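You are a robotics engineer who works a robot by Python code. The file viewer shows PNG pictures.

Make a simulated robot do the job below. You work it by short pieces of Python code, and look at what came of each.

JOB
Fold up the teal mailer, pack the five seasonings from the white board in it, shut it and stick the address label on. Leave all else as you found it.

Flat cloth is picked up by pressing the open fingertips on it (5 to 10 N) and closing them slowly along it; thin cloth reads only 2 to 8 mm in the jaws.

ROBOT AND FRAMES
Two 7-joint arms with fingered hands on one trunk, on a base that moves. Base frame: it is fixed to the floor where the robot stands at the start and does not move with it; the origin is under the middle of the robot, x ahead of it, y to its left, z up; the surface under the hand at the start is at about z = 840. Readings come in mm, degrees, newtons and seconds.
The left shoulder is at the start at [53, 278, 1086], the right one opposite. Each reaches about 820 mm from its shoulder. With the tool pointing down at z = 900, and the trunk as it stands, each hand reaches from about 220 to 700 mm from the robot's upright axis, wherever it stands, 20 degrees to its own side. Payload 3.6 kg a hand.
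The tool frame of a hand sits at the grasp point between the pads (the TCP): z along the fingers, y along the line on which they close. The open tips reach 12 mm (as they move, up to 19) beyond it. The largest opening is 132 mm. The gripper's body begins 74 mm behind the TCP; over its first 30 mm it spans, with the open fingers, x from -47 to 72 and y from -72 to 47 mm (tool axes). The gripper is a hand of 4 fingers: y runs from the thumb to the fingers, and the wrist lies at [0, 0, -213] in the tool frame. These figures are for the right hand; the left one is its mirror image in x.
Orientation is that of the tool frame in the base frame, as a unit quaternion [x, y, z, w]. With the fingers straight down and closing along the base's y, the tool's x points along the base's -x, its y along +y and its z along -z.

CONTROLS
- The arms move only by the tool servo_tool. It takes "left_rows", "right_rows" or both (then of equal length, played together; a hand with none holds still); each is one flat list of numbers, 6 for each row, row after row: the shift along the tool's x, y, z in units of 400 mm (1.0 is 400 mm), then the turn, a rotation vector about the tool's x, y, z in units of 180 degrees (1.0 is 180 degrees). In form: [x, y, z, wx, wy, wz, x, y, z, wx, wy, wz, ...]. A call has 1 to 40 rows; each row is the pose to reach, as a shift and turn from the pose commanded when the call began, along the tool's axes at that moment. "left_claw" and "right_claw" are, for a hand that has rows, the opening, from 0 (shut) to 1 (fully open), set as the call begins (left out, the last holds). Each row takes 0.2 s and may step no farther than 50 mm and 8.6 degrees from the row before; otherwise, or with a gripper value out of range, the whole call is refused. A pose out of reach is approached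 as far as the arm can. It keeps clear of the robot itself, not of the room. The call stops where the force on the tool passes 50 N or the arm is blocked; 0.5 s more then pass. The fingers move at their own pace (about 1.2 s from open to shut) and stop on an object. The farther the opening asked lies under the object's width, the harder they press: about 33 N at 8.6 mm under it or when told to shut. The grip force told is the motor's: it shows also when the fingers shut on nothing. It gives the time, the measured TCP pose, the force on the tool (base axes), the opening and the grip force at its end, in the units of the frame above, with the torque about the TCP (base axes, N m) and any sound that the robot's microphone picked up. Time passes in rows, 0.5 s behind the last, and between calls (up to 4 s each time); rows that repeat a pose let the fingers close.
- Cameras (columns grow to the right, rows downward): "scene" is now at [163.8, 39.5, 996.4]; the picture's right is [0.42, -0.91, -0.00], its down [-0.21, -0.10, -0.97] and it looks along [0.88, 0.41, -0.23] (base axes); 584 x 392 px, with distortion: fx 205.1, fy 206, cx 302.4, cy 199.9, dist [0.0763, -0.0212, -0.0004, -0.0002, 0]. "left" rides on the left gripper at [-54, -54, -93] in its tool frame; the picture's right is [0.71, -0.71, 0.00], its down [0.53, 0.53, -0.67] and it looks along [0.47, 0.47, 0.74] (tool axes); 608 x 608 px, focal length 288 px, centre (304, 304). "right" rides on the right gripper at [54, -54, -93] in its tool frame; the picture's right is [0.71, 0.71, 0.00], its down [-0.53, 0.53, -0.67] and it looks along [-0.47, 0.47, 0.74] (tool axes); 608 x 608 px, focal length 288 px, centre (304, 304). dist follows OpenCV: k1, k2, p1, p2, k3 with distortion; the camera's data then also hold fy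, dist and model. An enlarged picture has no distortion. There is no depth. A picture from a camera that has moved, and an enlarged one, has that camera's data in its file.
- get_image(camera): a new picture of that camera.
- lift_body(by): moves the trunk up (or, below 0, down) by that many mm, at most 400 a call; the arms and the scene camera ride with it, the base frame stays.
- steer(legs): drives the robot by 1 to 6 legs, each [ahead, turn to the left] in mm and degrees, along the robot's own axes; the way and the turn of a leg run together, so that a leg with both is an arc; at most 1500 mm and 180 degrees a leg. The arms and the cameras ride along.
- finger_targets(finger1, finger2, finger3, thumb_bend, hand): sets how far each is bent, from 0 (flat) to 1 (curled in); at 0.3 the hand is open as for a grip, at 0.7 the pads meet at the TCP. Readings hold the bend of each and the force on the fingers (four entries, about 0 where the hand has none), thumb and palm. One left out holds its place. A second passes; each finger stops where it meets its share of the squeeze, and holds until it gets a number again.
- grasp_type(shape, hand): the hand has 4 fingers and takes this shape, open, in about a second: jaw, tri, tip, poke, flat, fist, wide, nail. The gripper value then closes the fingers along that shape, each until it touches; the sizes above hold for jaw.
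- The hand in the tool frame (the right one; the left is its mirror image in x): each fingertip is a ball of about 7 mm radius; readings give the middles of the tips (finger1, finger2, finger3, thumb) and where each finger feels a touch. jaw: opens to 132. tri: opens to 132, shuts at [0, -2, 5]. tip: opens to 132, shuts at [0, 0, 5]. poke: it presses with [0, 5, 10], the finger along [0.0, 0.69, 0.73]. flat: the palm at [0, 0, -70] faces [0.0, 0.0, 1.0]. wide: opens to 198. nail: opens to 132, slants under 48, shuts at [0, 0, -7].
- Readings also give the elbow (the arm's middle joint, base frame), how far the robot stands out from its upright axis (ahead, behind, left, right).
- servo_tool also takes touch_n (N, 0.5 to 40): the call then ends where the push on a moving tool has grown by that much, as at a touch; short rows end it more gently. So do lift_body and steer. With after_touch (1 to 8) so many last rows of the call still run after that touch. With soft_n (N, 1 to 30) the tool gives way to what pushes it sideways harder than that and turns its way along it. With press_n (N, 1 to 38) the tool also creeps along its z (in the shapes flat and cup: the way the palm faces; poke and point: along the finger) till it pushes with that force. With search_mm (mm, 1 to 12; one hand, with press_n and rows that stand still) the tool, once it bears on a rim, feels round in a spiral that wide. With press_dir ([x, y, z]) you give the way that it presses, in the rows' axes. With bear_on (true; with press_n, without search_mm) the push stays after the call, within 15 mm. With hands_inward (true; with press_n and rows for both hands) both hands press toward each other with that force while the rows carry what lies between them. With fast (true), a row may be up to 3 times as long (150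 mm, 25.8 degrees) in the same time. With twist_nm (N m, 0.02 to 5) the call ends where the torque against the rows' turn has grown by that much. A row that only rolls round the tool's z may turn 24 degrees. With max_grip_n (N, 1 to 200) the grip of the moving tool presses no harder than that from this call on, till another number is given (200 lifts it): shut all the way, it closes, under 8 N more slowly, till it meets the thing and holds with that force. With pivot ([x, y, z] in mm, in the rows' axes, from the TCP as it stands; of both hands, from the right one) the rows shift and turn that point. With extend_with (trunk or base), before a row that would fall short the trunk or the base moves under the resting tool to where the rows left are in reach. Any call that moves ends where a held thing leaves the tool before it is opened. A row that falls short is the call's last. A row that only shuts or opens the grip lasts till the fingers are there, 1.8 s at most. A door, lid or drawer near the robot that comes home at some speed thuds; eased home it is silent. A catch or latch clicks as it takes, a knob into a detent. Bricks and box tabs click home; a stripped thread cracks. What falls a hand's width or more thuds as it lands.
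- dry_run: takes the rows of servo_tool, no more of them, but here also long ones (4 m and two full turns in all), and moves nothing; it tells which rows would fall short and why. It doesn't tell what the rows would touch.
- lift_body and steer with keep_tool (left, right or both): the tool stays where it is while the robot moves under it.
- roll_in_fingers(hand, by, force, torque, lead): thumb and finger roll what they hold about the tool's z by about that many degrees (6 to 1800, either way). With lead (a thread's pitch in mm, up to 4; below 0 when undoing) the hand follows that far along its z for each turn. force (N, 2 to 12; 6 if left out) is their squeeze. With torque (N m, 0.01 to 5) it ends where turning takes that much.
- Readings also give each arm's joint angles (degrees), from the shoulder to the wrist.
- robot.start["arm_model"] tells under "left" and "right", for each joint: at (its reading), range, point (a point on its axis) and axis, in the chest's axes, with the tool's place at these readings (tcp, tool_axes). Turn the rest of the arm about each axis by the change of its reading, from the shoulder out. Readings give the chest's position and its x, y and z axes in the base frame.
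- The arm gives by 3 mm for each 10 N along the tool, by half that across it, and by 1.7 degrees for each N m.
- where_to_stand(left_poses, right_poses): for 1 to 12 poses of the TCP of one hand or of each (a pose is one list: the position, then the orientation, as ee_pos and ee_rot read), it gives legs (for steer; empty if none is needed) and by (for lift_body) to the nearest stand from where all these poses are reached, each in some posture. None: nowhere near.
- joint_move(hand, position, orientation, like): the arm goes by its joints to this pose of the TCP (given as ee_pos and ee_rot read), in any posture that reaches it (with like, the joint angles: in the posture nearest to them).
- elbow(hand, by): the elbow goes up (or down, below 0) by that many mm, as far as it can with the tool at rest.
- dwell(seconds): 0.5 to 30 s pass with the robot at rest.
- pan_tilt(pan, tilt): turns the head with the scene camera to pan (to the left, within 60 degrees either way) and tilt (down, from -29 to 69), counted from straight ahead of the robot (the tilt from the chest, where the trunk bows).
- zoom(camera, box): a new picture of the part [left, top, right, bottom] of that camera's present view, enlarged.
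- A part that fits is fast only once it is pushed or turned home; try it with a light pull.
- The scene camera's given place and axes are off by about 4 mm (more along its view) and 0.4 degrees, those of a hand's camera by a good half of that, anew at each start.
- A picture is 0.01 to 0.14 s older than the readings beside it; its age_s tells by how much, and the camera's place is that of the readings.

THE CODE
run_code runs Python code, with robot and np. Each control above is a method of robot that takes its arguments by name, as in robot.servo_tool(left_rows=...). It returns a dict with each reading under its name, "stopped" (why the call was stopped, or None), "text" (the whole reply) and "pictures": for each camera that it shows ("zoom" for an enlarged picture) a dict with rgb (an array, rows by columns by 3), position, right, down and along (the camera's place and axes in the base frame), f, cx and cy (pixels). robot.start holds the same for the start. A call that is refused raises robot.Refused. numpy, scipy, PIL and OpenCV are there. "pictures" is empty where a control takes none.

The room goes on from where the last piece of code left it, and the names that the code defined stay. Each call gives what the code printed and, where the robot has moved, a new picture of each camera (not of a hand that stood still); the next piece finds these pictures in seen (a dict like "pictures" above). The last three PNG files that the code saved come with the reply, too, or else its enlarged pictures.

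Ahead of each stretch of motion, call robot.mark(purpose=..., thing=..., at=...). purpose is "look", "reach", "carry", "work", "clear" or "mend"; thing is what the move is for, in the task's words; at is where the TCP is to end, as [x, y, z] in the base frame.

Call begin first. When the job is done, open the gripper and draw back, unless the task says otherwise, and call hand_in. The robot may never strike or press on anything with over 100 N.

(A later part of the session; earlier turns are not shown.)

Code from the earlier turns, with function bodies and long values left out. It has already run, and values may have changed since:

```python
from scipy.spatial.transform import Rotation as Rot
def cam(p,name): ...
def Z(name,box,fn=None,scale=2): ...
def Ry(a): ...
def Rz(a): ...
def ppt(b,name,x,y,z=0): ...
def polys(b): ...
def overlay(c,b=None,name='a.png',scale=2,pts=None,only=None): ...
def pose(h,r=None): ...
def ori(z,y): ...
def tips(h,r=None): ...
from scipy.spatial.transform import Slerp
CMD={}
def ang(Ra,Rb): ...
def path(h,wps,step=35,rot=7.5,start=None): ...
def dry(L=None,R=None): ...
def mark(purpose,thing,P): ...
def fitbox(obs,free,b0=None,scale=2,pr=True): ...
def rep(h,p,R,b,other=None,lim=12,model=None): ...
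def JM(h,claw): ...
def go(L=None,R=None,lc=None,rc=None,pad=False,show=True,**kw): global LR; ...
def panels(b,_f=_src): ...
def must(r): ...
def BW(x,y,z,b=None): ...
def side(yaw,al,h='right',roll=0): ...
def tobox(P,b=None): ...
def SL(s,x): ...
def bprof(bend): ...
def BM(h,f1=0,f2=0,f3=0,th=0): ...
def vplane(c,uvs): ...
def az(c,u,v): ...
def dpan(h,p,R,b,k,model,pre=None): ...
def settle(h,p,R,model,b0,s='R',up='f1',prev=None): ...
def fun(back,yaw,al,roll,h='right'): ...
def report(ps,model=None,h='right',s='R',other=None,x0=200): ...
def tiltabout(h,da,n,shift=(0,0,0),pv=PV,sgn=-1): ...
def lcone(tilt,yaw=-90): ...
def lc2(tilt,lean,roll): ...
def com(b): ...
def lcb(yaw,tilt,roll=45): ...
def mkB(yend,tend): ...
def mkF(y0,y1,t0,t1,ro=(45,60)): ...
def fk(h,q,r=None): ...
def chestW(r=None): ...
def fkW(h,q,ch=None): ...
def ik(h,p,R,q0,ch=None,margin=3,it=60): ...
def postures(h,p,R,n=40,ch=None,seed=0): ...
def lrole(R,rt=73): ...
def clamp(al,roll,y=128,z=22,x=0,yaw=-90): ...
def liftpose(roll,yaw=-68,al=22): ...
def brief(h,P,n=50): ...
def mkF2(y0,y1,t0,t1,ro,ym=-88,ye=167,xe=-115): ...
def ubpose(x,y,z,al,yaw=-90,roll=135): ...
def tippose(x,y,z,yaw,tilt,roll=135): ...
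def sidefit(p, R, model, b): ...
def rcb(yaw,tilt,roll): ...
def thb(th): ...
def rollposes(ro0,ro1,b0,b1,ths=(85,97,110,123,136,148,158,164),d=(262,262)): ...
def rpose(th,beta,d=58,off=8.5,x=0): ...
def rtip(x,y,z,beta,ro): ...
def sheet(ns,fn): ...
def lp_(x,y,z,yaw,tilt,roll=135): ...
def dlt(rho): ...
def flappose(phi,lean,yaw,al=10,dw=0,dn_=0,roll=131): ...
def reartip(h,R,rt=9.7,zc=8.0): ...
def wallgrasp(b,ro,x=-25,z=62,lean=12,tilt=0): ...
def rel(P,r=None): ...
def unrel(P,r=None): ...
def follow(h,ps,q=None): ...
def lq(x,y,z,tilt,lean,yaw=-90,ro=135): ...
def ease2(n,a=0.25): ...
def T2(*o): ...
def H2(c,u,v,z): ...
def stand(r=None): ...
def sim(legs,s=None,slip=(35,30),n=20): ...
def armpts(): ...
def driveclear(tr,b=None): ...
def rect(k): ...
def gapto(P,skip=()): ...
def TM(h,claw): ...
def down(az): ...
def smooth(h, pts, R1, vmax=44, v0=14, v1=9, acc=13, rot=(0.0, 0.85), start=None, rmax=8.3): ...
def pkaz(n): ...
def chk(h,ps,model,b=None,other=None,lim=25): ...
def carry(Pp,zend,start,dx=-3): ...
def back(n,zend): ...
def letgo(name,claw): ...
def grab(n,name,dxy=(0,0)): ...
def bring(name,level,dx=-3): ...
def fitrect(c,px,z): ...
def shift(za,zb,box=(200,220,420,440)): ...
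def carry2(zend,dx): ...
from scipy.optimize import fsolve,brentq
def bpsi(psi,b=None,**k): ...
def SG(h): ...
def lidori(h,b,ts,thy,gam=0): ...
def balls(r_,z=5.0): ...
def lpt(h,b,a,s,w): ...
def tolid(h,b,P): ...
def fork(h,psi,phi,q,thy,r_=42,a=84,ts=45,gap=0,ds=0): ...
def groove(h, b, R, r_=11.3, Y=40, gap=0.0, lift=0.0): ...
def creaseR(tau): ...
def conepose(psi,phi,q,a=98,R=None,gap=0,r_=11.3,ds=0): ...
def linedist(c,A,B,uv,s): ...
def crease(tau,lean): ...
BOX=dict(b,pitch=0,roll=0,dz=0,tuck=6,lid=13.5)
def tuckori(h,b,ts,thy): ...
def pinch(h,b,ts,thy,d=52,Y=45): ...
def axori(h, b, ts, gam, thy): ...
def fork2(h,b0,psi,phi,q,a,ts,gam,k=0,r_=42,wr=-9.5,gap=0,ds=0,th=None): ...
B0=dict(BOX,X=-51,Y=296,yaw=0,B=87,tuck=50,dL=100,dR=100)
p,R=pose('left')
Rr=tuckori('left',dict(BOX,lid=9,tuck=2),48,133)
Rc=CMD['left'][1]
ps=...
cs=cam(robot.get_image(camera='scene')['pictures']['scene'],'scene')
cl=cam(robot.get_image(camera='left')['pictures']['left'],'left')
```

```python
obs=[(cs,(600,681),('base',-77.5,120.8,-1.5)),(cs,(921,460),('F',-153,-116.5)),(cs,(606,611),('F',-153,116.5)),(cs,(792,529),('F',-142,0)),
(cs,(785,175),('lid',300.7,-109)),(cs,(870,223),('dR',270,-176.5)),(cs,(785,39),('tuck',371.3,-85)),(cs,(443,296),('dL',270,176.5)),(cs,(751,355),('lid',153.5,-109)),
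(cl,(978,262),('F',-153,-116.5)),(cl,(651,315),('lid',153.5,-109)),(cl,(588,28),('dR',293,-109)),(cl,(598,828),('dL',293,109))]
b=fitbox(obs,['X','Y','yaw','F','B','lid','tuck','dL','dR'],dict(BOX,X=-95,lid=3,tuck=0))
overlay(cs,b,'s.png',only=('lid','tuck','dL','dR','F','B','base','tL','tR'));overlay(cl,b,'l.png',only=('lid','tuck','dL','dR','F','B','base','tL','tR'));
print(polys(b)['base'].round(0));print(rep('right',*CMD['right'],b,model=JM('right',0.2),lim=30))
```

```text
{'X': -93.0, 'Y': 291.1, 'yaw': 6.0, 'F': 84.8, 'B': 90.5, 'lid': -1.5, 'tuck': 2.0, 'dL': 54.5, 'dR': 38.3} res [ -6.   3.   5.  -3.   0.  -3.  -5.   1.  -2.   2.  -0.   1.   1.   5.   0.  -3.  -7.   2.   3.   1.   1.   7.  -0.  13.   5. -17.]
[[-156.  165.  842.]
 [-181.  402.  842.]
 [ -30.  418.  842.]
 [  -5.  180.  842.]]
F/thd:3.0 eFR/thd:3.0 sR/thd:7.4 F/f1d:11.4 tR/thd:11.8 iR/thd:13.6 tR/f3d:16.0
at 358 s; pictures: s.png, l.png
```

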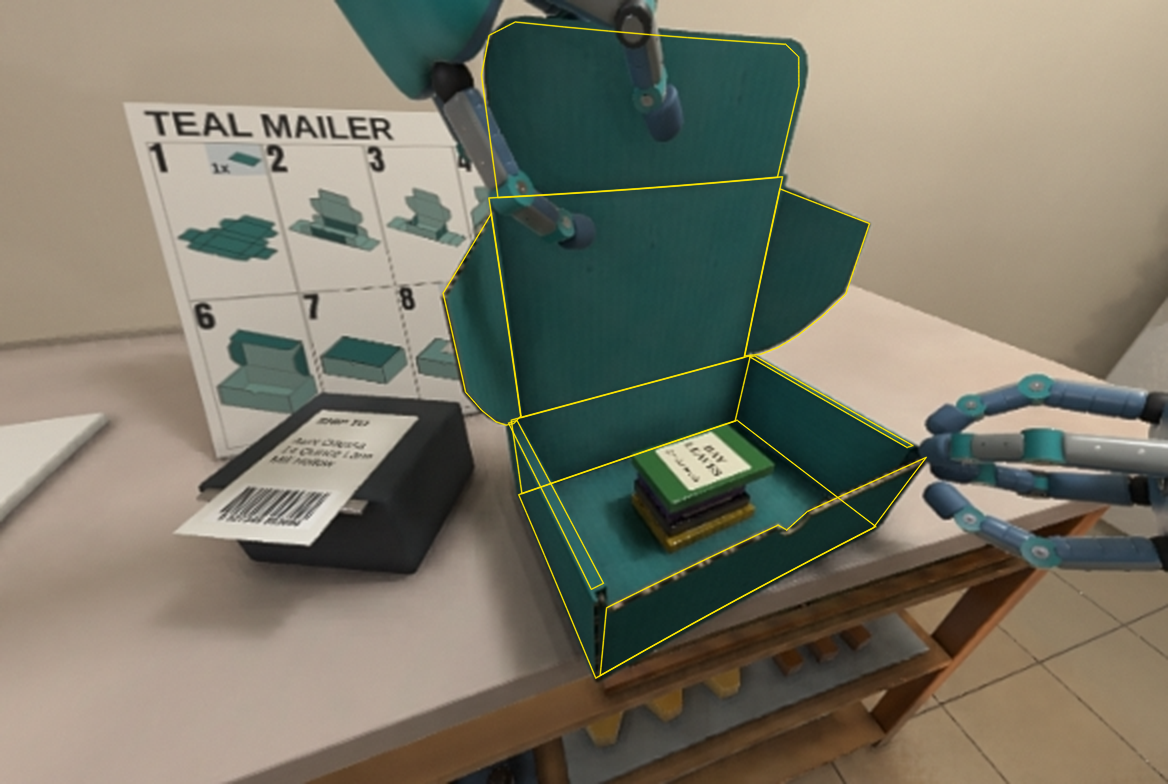

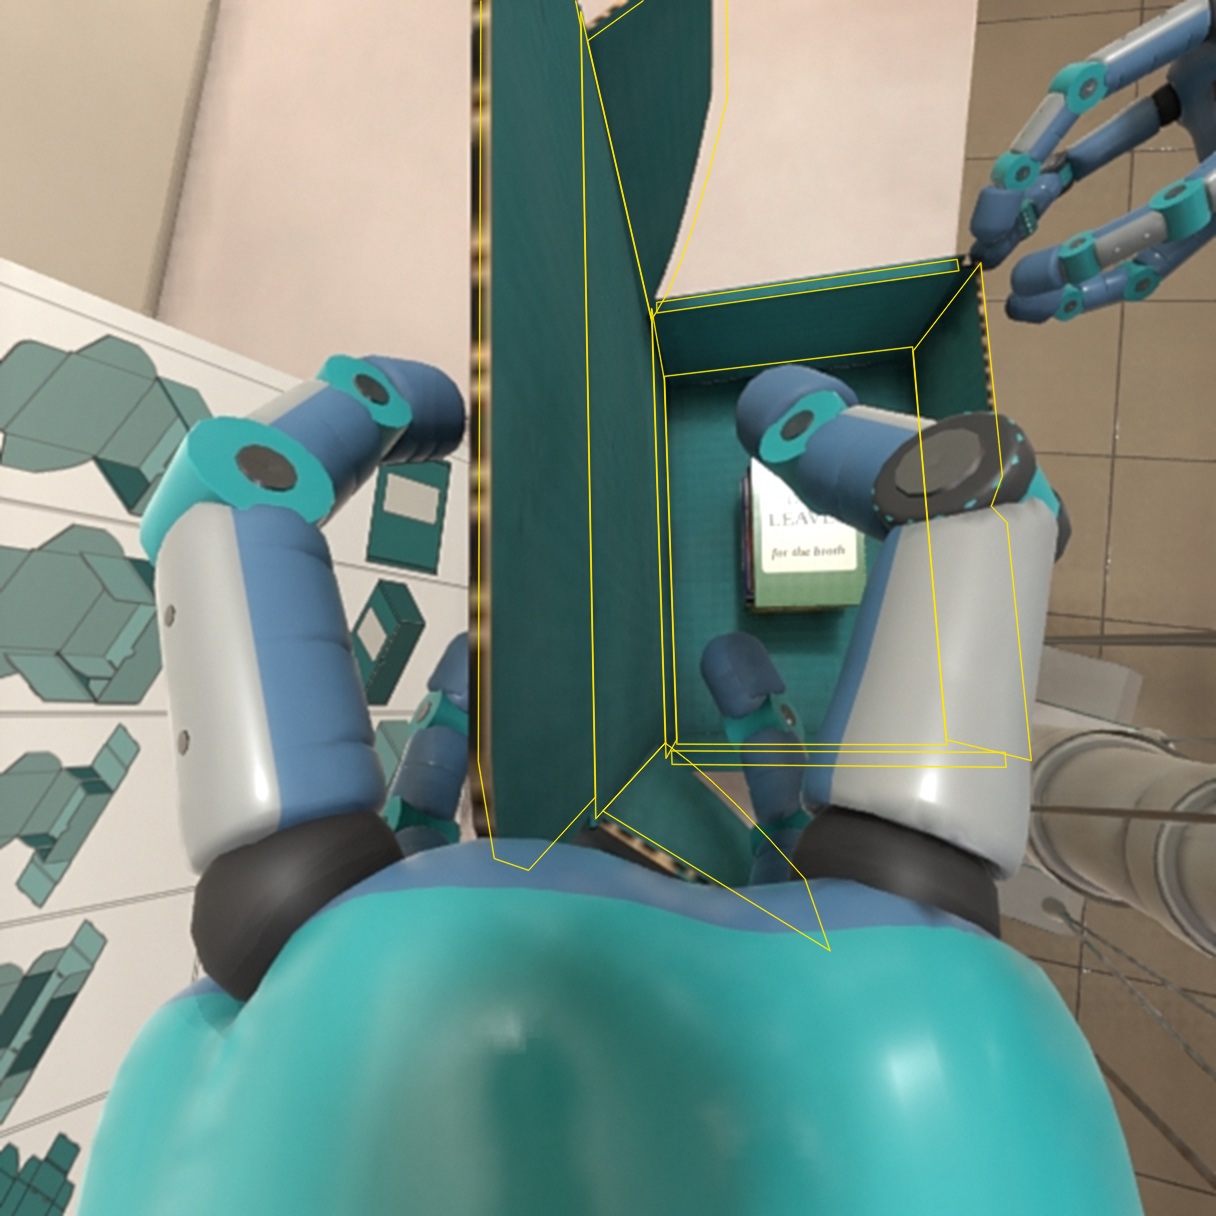

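```python
BOX=dict(b,B=89.5,lid=0,tuck=1.5,dR=36,dL=54)
# right: push on the front wall, 45 mm left of its middle
Rp=rcb(40,66,-45)
print(ang(CMD['right'][1],Rp),Rp[:,2].round(2))
Bt=balls(20.2)@Rp.T;n=Rz(BOX['yaw'])@[1,0,0];lead=Bt[np.argmax(Bt@n)];print(lead.round(1),np.sort(Bt@n).round(1))
C0=ppt(BOX,'F',-76-42,42,-8.5);print(C0)
P1=C0-lead+[-14,0,0];P2=C0-lead+[40,2,0]
RA=smooth('right',[[-196,190,926],[-212,255,908],P1+[-6,-16,3],P1],Rp,v0=14,v1=12,acc=12,vmax=36)
RP=[(P1+(P2-P1)*f,Rp) for f in(0.2,0.42,0.64,0.85,1.0)]
chk('right',RA,JM('right',0.2))
BE=dict(BOX,X=-57,Y=293,yaw=1)
Rh=axori('left',BE,45,15,135)
def holdpose(b,R,X=-35,Y=116.5,up=0,r_=11.3):
    B=balls(r_)@R.T;S=Rz(b['yaw'])[:,1];o=B[np.argsort(-B@S)[:2]];m=o.mean(0);m[2]=o[:,2].min()
    P=BW(X,Y,0,b);P[2]=921+7+up;return (P-m,R)
Hh_=holdpose(BE,Rh,up=55)
p0,R0=CMD['left']
LA=smooth('left',[p0+[-1,30,24],p0+[-6,75,50],p0+[-36,108,38],p0+[-70,104,-25],Hh_[0]+[-8,14,0]],Rh,v0=14,v1=10,acc=10,vmax=34)
print(len(RA),len(LA));chk('left',LA[:7],JM('left',0.56));chk('left',LA[5:],JM('left',0.56),BE)
for P in LA: print(P[0].round(0),rep('left',*P,BOX,model=JM('left',0.56),lim=20))
dry(L=LA,R=RA+RP);print([q.round(0) for q,e in follow('right',RA+RP)][2::3])
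```

```text
14.360219562000022 [ 0.63  0.66 -0.41]
[17.5 -2.5 11. ] [-10.1  -1.2   8.2  17.1]
[-185.17822023  323.6430264   882.55676781]
7 rows [('F', (8.4, 'thd', 0)), ('eFR', (9.9, 'thd', 0)), ('sR', (16.2, 'thd', 0)), ('tR', (18.8, 'f3d', 0)), ('iR', (19.7, 'f3d', 0))]
7 11
7 rows [('tuck', (7.3, 'f1m', 0)), ('lid', (21.3, 'f2d', 0))]
6 rows [('dL', (23.3, 'f2d', 4))]
[ -30.  363. 1097.] tuck/f1m:7.3 tuck/f1d:8.3 tuck/f2m:16.6 tuck/f2d:17.6
[ -31.  381. 1111.] tuck/f1d:10.8 tuck/f1m:11.7 tuck/f2m:19.6
[ -33.  408. 1130.] tuck/f1d:19.3
[ -41.  438. 1137.] 
[ -62.  460. 1128.] 
[ -84.  460. 1104.] 
[ -98.  458. 1074.] 
[-102.  451. 1043.] dL/f1d:19.6
[-104.  438. 1017.] dL/f1d:9.7 dL/f1m:10.0 dL/f2d:13.7
[-104.  427. 1002.] dL/f2d:3.9 dL/f1m:10.3 dL/f2m:12.1 dL/f1d:13.1 dL/f1p:17.2
[-104.  421.  994.] dL/f2d:-1.1 dL/f2m:7.0 dL/f1m:12.0 dL/f1p:13.2 dL/f1d:18.1
every row is in reach
left fingertips at the last pose, as now bent (base frame): [[357.0, 304.0, 1020.0], [350.0, 349.0, 977.0], [294.0, 328.0, 961.0], [300.0, 282.0, 1003.0]]
right fingertips at the last pose, as now bent (base frame): [[286.0, 216.0, 855.0], [290.0, 227.0, 881.0], [316.0, 216.0, 881.0], [312.0, 205.0, 855.0]]
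[array([ -27.,   27.,   -5.,  137., -113.,   51.,   88.]), array([ -27.,   21.,  -19.,  133., -122.,   50.,   82.]), array([ -23.,   18.,  -20.,  130., -125.,   51.,   85.]), array([ -17.,   16.,  -20.,  126., -126.,   53.,   87.])]
at 358 s; pictures: scene
```

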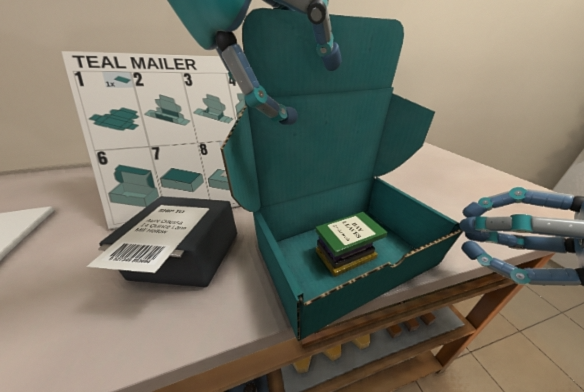

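```python
P1=P1+[0,0,5];P2=P2+[0,0,5]
RA=smooth('right',[[-198,188,927],[-214,255,910],P1+[-6,-16,3],P1],Rp,v0=14,v1=12,acc=12,vmax=36)
RP=[(P1+(P2-P1)*f,Rp) for f in(0.2,0.42,0.64,0.85,1.0)]
LA=smooth('left',[p0+[-1,30,24],p0+[-6,75,50],p0+[-44,108,38],p0+[-88,104,-25],Hh_[0]+[-26,16,0]],Rh,v0=14,v1=10,acc=10,vmax=32)
print(len(LA),len(RA+RP));chk('left',LA[3:],JM('left',0.56));chk('right',RP,JM('right',0.2),BE)
mark('mend','mailer, back from the table edge',P2)
r=go(L=LA,R=RA+RP)
cs=cam(robot.get_image(camera='scene')['pictures']['scene'],'scene');cl=cam(robot.get_image(camera='left')['pictures']['left'],'left');cr=cam(robot.get_image(camera='right')['pictures']['right'],'right')
ON=('lid','tuck','dL','dR','F','B','tL','tR')
overlay(cs,BE,'s.png',only=ON);overlay(cl,BE,'l.png',only=ON);overlay(cr,BE,'r.png',only=ON);
```

```text
12 12
9 rows [('dL', (-4.1, 'f2d', 8))]
5 rows [('F', (-1.4, 'f3d', 4)), ('table', (13.2, 'thp', 4)), ('base', (19.8, 'thd', 4))]
t=360.6 stopped=None chestz=1209.9
 l: p[-120.6  423.6  995. ] z[ 0.2  -0.7  -0.69] y[ 0.8   0.52 -0.3 ] F[-0.2 -0.2  0.9] w74.4 ff[0.0, 0.1, 0.1, 0.1, 0.0, 0.0] q[  43   36  -54  138 -140   73  -35]
 r: p[-162.   329.8  876.3] z[ 0.64  0.66 -0.4 ] y[-0.31  0.7   0.64] F[-0.4 -0.   0.1] w26.4 ff[0.0, 0.0, 0.4, 0.0, 0.0, 0.0] q[ -17   15  -20  127 -127   54   88]
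 >> right_touch: [-, -, [-38.7, -1.7, -2.5], -]
 >> left joints allow a turn about the tool's z of: [200.0, -160.0]
 >> right joints allow a turn about the tool's z of: [80.0, -320.0]
at 361 s; pictures: scene, right, left, s.png, l.png, r.png
```

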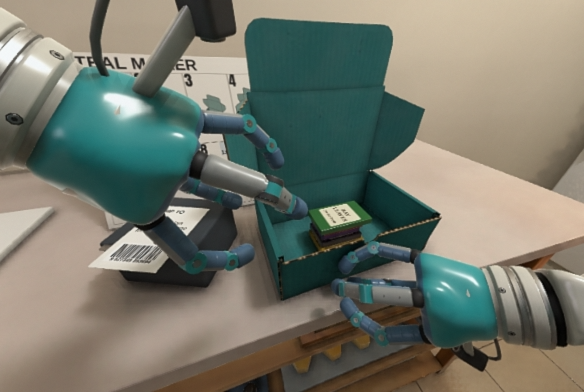

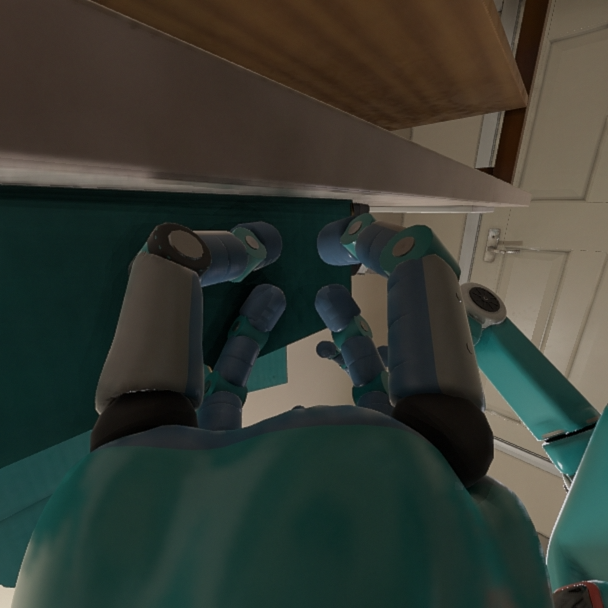

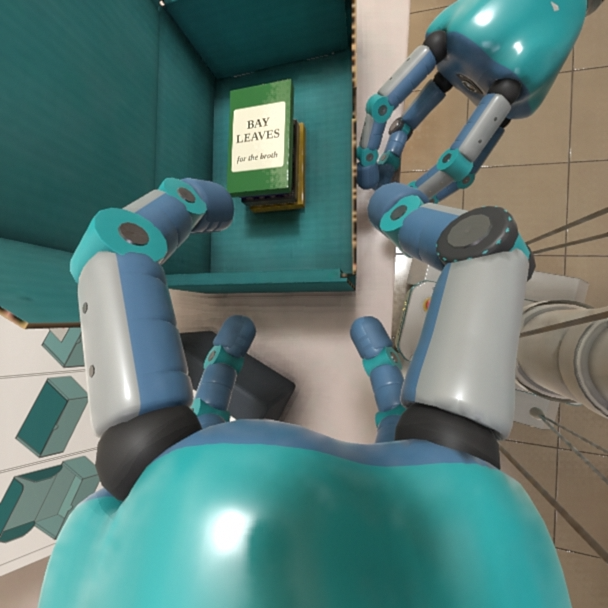

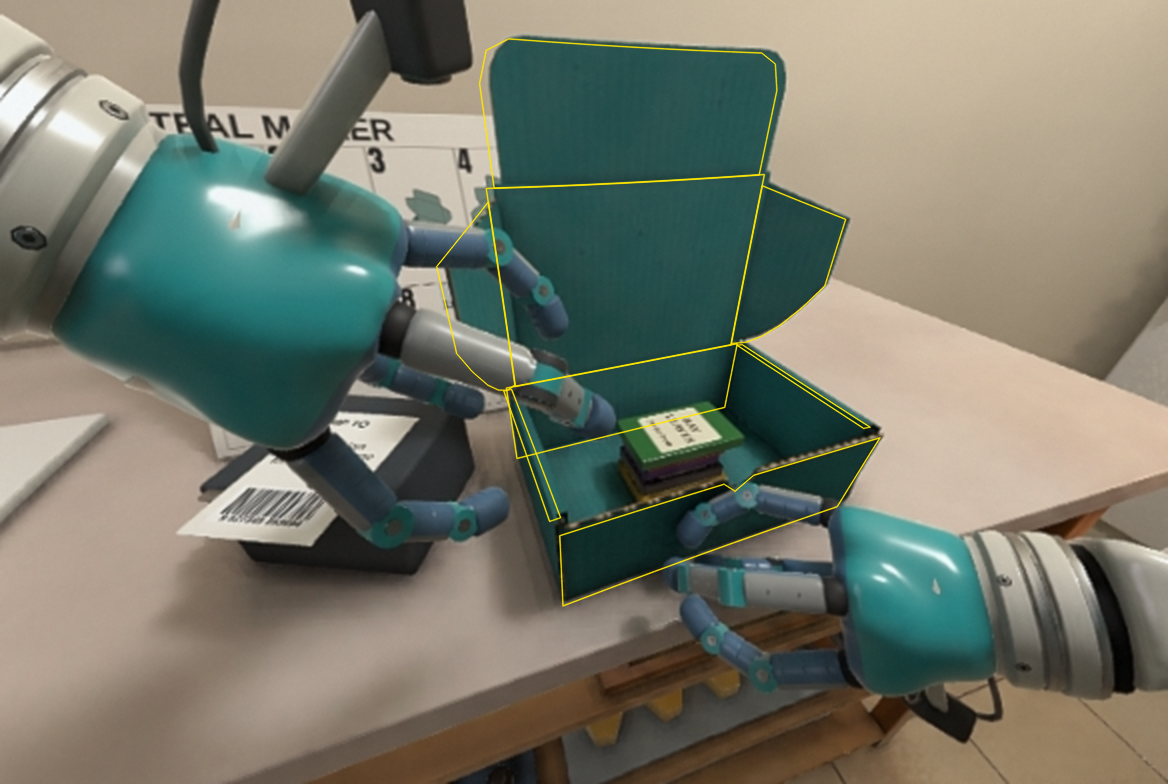

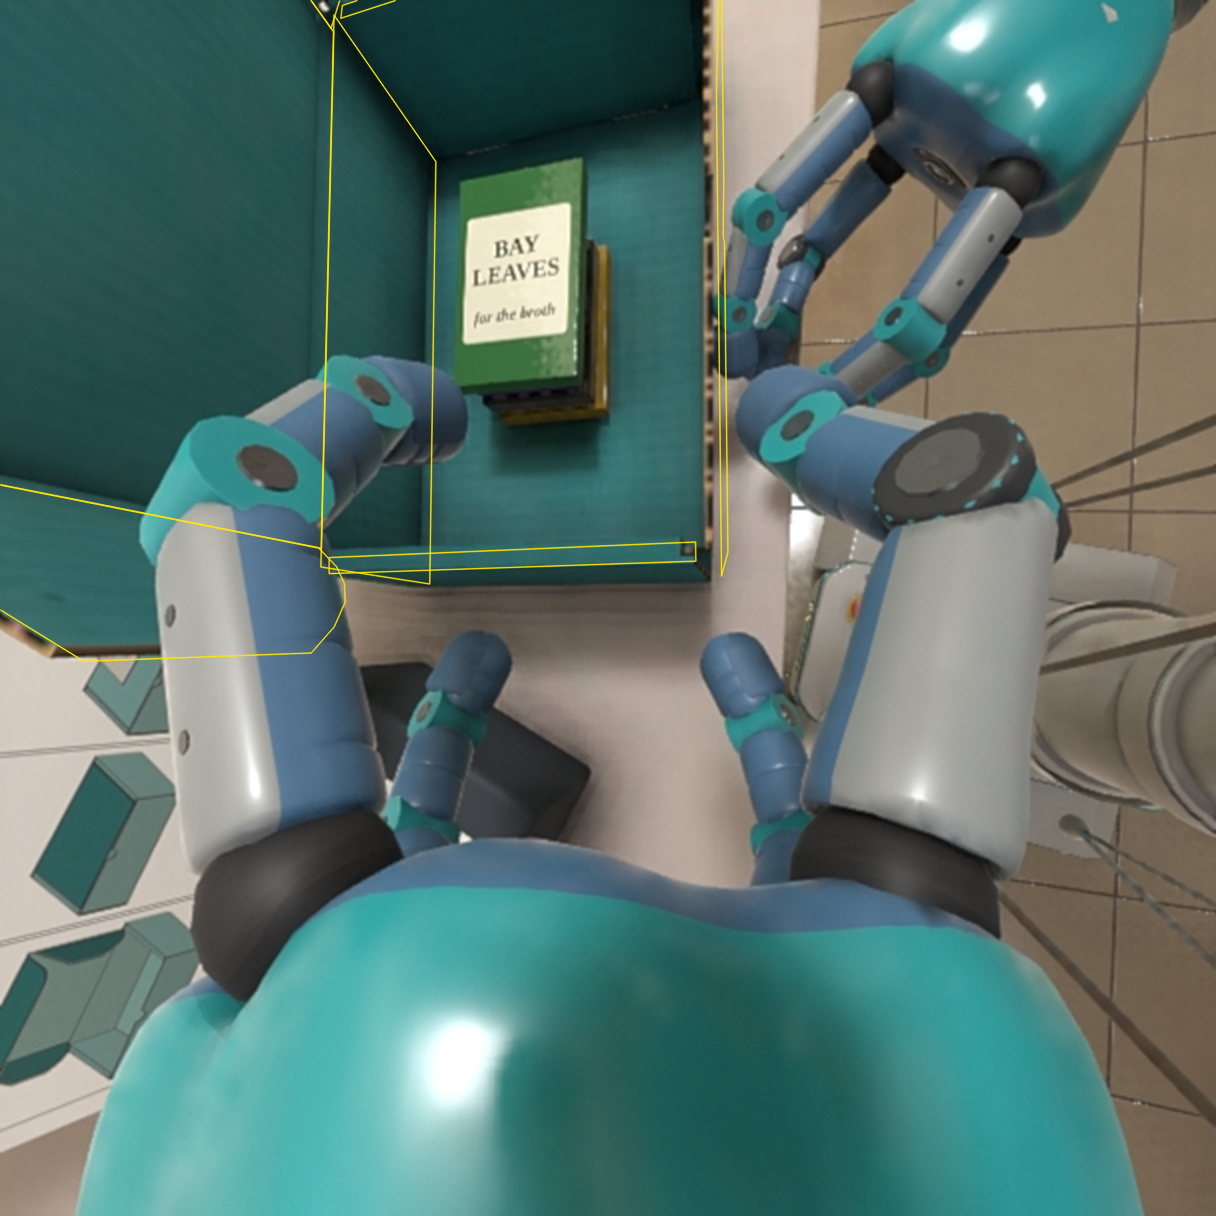

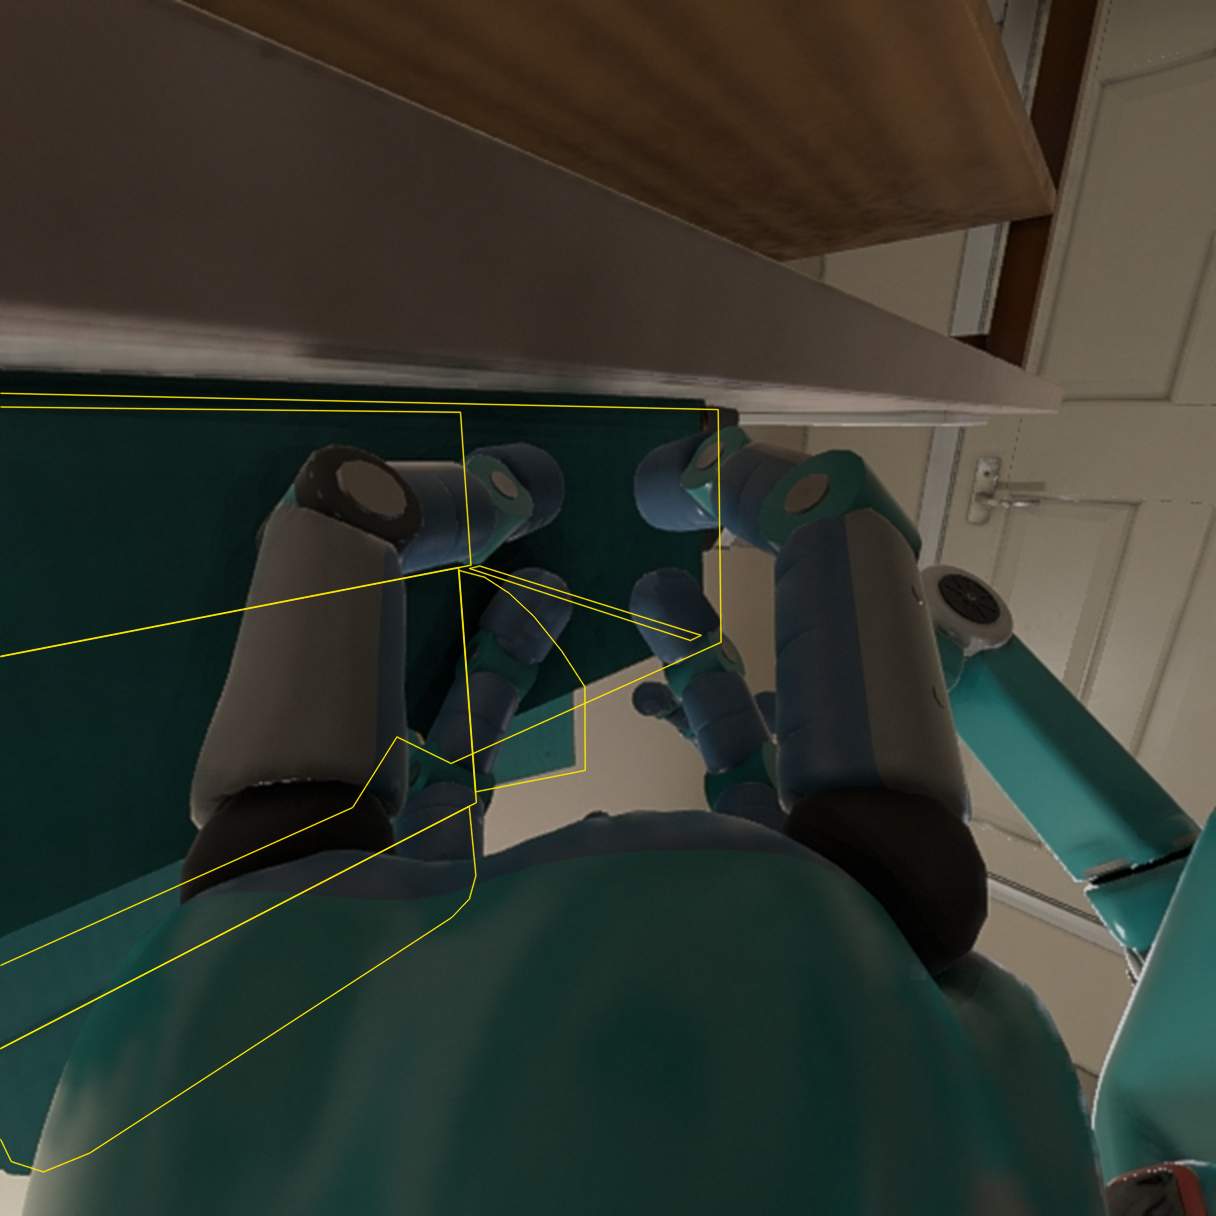

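```python
obs=[(cs,(563,602),('base',-77.5,120.8,-1.5)),(cs,(883,434),('F',-153,-116.5)),(cs,(567,530),('F',-153,116.5)),(cs,(741,342),('lid',153.5,-109)),
(cs,(769,172),('lid',300.7,-109)),(cs,(496,184),('lid',300.7,109)),(cs,(851,219),('dR',270,-176.5)),(cs,(828,285),('dR',217,-176.5)),(cs,(446,268),('dL',270,176.5)),
(cl,(710,545),('F',-153,116.5)),(cl,(711,582),('base',-77.5,120.8,-1.5)),(cl,(52,657),('dL',270,176.5)),(cl,(432,155),('base',74.5,-111.8,1.5)),(cl,(326,10),('lid',153.5,-109)),(cr,(577,766),('dL',270,176.5))]
b=fitbox(obs,['X','Y','yaw','F','B','lid','dL','dR','dz'],BE)
overlay(cs,b,'s.png',only=ON+('base',));overlay(cl,b,'l.png',only=ON+('base',));
```

```text
{'X': -53.2, 'Y': 288.2, 'yaw': -0.1, 'F': 84.0, 'B': 89.1, 'lid': 1.8, 'dL': 49.4, 'dR': 32.7, 'dz': 1.4} res [-3. -2.  1.  1. -4. -5. -6. -0.  4.  0. -1.  1.  1. -1.  2. -1. -8. -5.  2. -3.  1. -4.  1. -2.  1. -0.  2.  6. -2. -0.]
at 361 s; pictures: s.png, l.png
```

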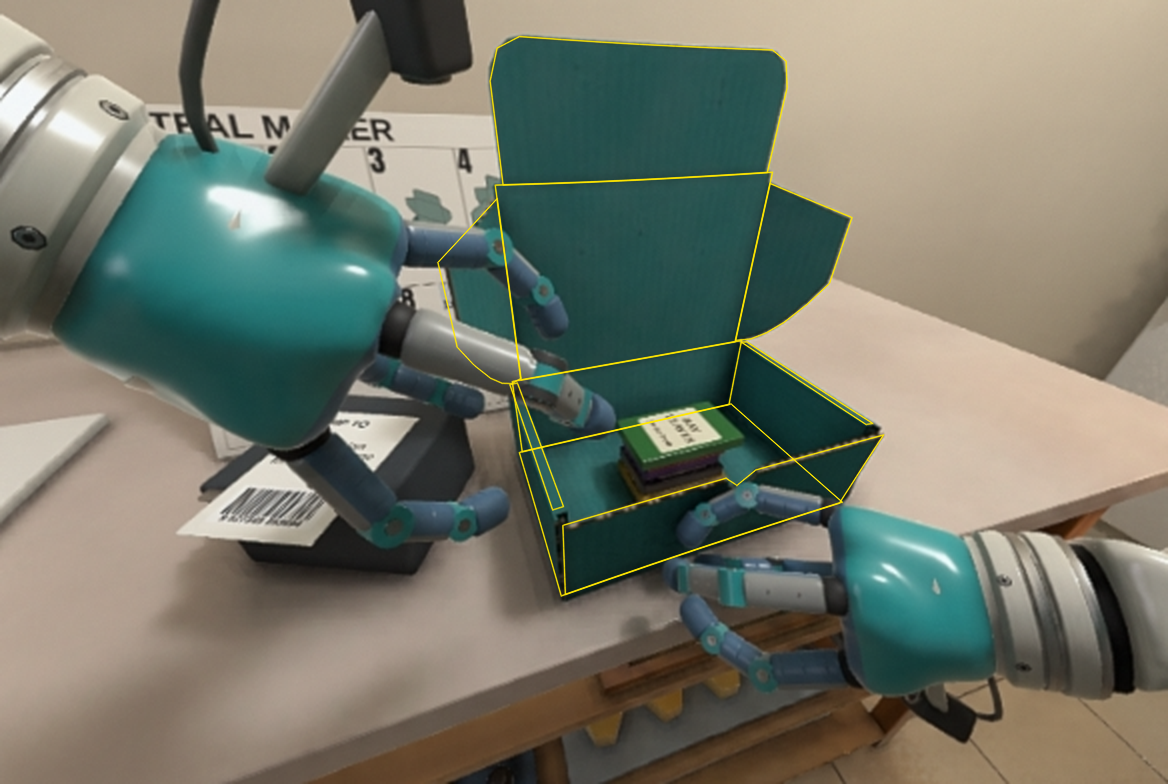

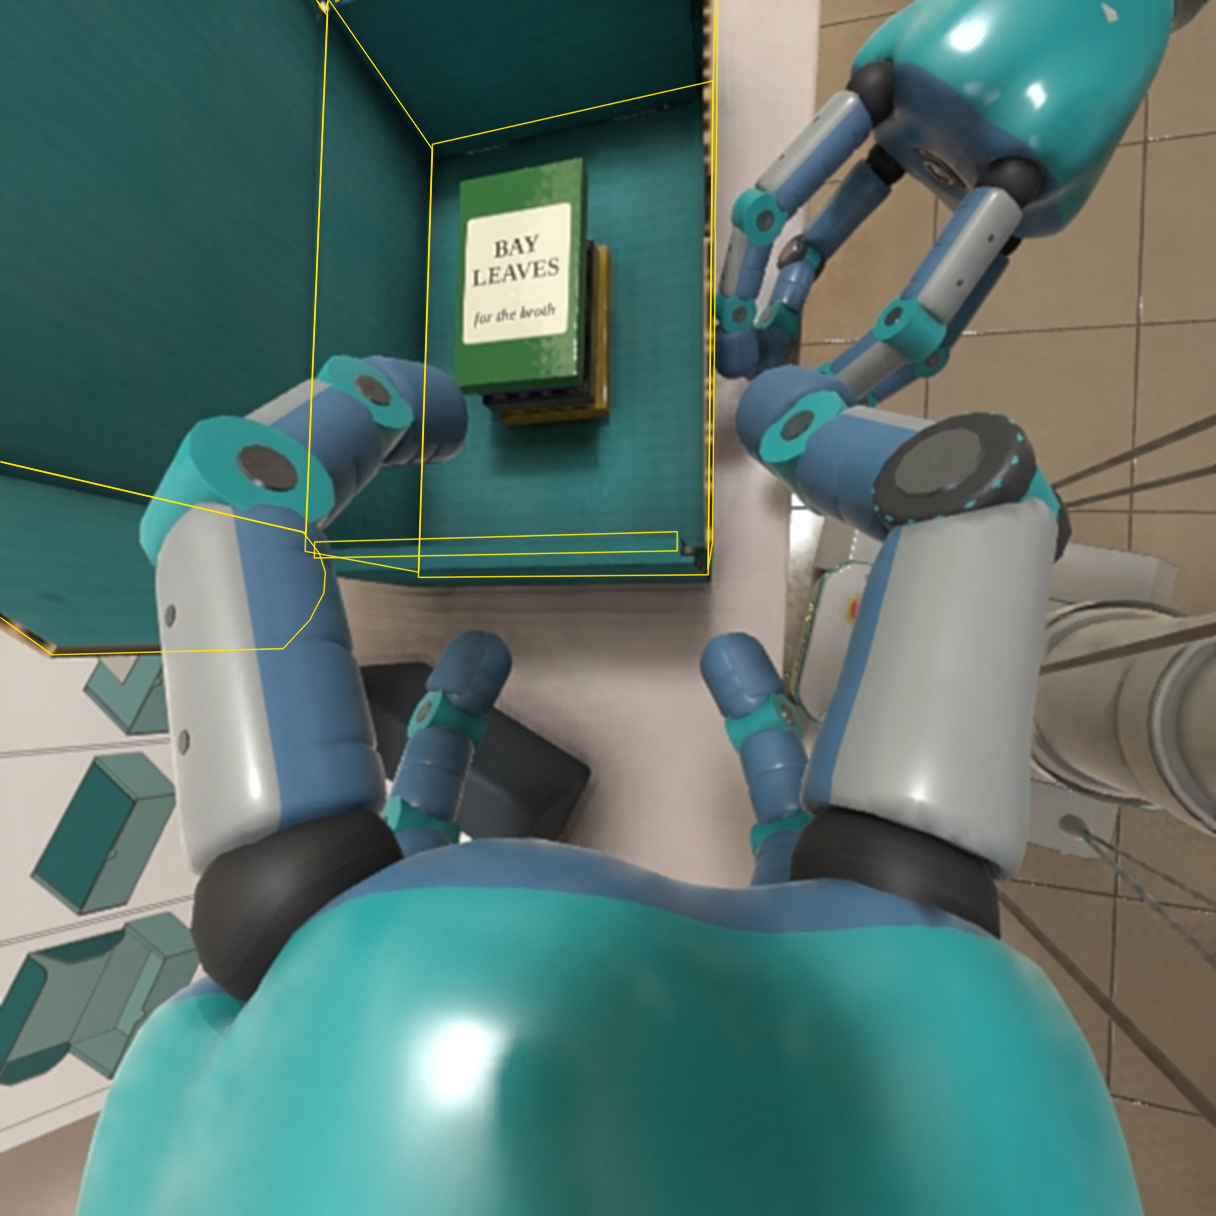

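```python
BOX=dict(b,Y=290,dL=53,dR=35,dz=0.8)
z1=Z('left',[200,240,380,320],None);overlay(z1,BOX,'a.png',scale=2,only=('tL','sL','F'))
print(z1['position'])
```

```text
[-152.4286473   435.70719237 1111.2       ]
at 361 s; pictures: a.png
```

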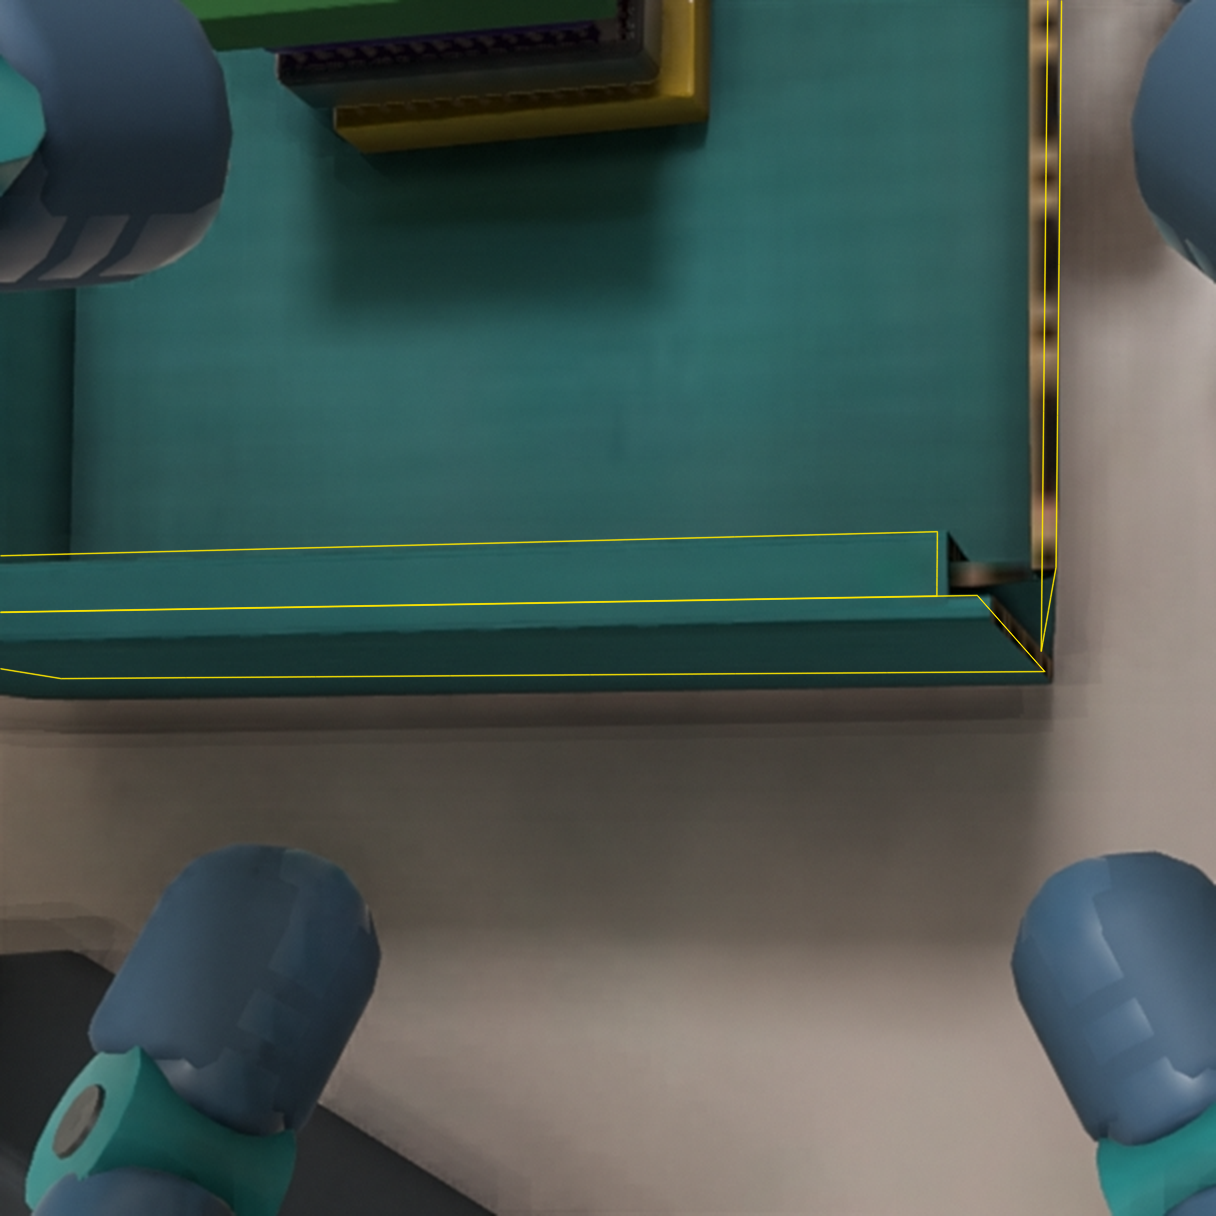

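```python
BOX.update(Y=290.3)
def span(tau,al,ts=55,d=40,Y=36,dz=0,dx=0,b0=None):
    b=dict(b0 or BOX,tuck=tau,dz=2.6);R=tuckori('right',b,ts,al-90);return (ppt(b,'tuck',300.7+d,-Y)-5*R[:,2]+[dx,0,dz],R),b
for tau in(0,30,60,90,105):
    P,b=span(tau,18);print(tau,P[0].round(0),P[1][:,2].round(2),rep('right',*P,b,model=JM('right',0.29),lim=22))
S0,b0=span(1,45)
print(rep('right',*S0,b0,model=JM('right',0.45),lim=25))
ax=S0[1][:,2];p0=CMD['right'][0]
RA=smooth('right',[p0+[-16,-14,14],[-168,262,965],[-112,195,1085],S0[0]-ax*92+[-22,0,2],S0[0]-ax*56,S0[0]-ax*25,S0[0]],S0[1],rot=(0.1,0.78),v0=14,v1=9,acc=12,vmax=40)
chk('right',RA[1:],JM('right',0.45),b0,other=CMD['left'])
Rh=axori('left',BOX,45,15,135);Hh_=holdpose(BOX,Rh,X=-35,Y=116.7,up=4)
p1=CMD['left'][0]
LA=smooth('left',[p1+[8,-3,-18],Hh_[0]+[-3,0,18],Hh_[0]],Rh,v0=4,v1=3,acc=2,vmax=9)
print(len(RA),len(LA),Hh_[0]);chk('left',LA[:4],JM('left',0.5));chk('left',LA[4:],JM('left',0.065))
SP=[span(t,18)[0] for t in(0,25,50,75,105)]
dry(L=LA,R=RA+SP);print([q.round(0) for q,e in follow('right',RA+path('right',SP,start=RA[-1]))][3::4])
```

```text
0 [  21.  250. 1112.] [ 0.01  0.82 -0.57] tuck/f1m:-1.7 tuck/f3m:-1.7 tuck/f1d:-0.7 tuck/f3d:-0.7 tuck/f1p:2.9 tuck/palm:13.2 lid/f1d:13.4
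30 [  -0.  250. 1106.] [ 0.3   0.82 -0.49] tuck/f1m:-1.7 tuck/f3m:-1.7 tuck/f1d:-0.7 tuck/f3d:-0.7 tuck/f1p:2.9 lid/f1d:12.8 tuck/palm:13.2
60 [ -16.  250. 1090.] [ 0.5   0.82 -0.28] tuck/f1m:-1.7 tuck/f3m:-1.7 tuck/f1d:-0.7 tuck/f3d:-0.7 tuck/f1p:2.9 lid/f1d:12.4 tuck/palm:13.2
90 [ -21.  250. 1068.] [0.57 0.82 0.01] tuck/f1m:-1.7 tuck/f3m:-1.7 tuck/f1d:-0.7 tuck/f3d:-0.7 tuck/f1p:2.9 lid/f1d:10.8 tuck/palm:13.2
105 [ -20.  250. 1057.] [0.55 0.82 0.16] tuck/f1m:-1.7 tuck/f3m:-1.7 tuck/f1d:-0.7 tuck/f3d:-0.7 tuck/f1p:2.9 lid/f1d:8.1 lid/f1p:9.5
tuck/palm:13.2 tuck/f1m:16.2 tuck/f2m:16.2 tuck/f3m:16.2 tuck/thm:16.2 tuck/f1d:17.2 tuck/f2d:17.2
15 rows [('F', (2.6, 'f3d', 0)), ('tuck', (13.2, 'palm', 14)), ('lid', (23.5, 'f1d', 14))]
16 10 [-90.3773448  404.9505952  942.94058796]
4 rows [('sL', (24.8, 'f3d', 3))]
6 rows [('tL', (3.1, 'f3d', 5)), ('iL', (4.7, 'f3d', 5)), ('sL', (4.8, 'f3d', 5)), ('eFL', (7.0, 'f3d', 5))]
every row is in reach
left fingertips at the last pose, as now bent (base frame): [[373.0, 293.0, 968.0], [368.0, 337.0, 925.0], [312.0, 317.0, 909.0], [316.0, 272.0, 952.0]]
right fingertips at the last pose, as now bent (base frame): [[482.0, 189.0, 1055.0], [461.0, 196.0, 1037.0], [444.0, 197.0, 1058.0], [463.0, 190.0, 1076.0]]
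[array([  -8.,   28.,   -6.,  136., -110.,   67.,   96.]), array([ 23.,  42.,   2., 118., -80.,  87.,  94.]), array([ 60.,  39., -11.,  73., -74., 106.,  76.]), array([ 57.,  32., -16.,  76., -80.,  97.,  76.]), array([ 57.,  31., -15.,  75., -81.,  99.,  50.]), array([ 45.,  33., -10.,  96., -88.,  87.,  38.]), array([ 32.,  31.,  -5., 108., -94.,  75.,  18.]), array([ 21.,  24.,  -2., 112., -93.,  64., -12.]), array([ 14.,  13.,   2., 103., -79.,  61., -60.])]
at 361 s; pictures: scene
```

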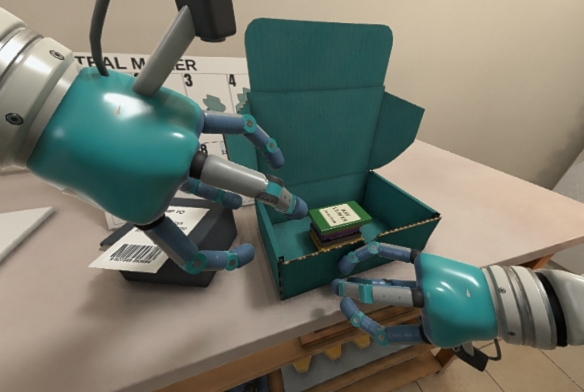

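```python
S0,b0=span(1,45,Y=40);ax=S0[1][:,2]
RA=smooth('right',[p0+[-20,-12,10],[-172,262,965],[-112,192,1085],S0[0]-ax*98+[-20,0,2],S0[0]-ax*66,S0[0]-ax*30,S0[0]],S0[1],rot=(0.1,0.76),v0=14,v1=9,acc=10,vmax=40)
chk('right',RA,JM('right',0.29),b0,other=CMD['left'])
for P in RA[-6:]: print(P[0].round(0),rep('right',*P,b0,model=JM('right',0.29),lim=14))
mark('reach','tuck flap of the mailer',S0[0])
r=go(L=LA,R=RA,lc=0.065,rc=0.29)
cs=cam(robot.get_image(camera='scene')['pictures']['scene'],'scene');cl=cam(robot.get_image(camera='left')['pictures']['left'],'left');cr=cam(robot.get_image(camera='right')['pictures']['right'],'right')
overlay(cs,b0,'s.png',only=ON);overlay(cl,BOX,'l.png',only=ON);overlay(cr,b0,'r.png',only=ON);print(tips('left').round(1))
```

```text
16 rows [('tuck', (8.7, 'thm', 15)), ('F', (9.2, 'f3d', 0)), ('table', (14.2, 'thd', 0)), ('lid', (22.8, 'f1d', 15))]
[ -29.  168. 1160.] 
[   7.  171. 1166.] 
[  19.  199. 1144.] tuck/f1d:9.6 tuck/thd:9.8 tuck/f1m:13.6 tuck/thm:13.7
[  20.  223. 1128.] tuck/f1m:8.7 tuck/thm:8.7 tuck/f1d:9.7 tuck/f2d:9.7 tuck/f3d:9.7 tuck/thd:9.7 tuck/f2m:11.9
[  20.  239. 1117.] tuck/f1m:8.7 tuck/f2m:8.7 tuck/f3m:8.7 tuck/thm:8.7 tuck/f1d:9.7 tuck/f2d:9.7 tuck/f3d:9.7
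[  20.  246. 1112.] tuck/f1m:8.7 tuck/f2m:8.7 tuck/f3m:8.7 tuck/thm:8.7 tuck/f1d:9.7 tuck/f2d:9.7 tuck/f3d:9.7
t=364.3 stopped=None chestz=1212.6
 l: p[-90.8 405.9 941.5] z[ 0.18 -0.71 -0.68] y[ 0.81  0.5  -0.3 ] F[-0.4  0.6  0.8] w8.8 ff[0.0, 0.1, 0.0, 0.0, 0.0, 0.1] q[  40   35  -58  126 -142   62  -43]
 r: p[  20.9  246.1 1111.5] z[ 0.01  0.82 -0.57] y[-0.72  0.4   0.56] F[ 0.2 -0.3 -0.2] w37.9 ff[0.0, 0.1, 0.0, 0.1, 0.0, 0.0] q[ 58  36 -22  76 -74  93  75]
 >> left joints allow a turn about the tool's z of: [190.0, -160.0]
 >> right joints allow a turn about the tool's z of: [100.0, -240.0]
[[-84.  396.4 947.1]
 [-81.1 408.1 934.4]
 [-96.6 408.7 930.9]
 [-99.2 397.2 941.2]]
at 364 s; pictures: scene, right, left, s.png, l.png, r.png
```

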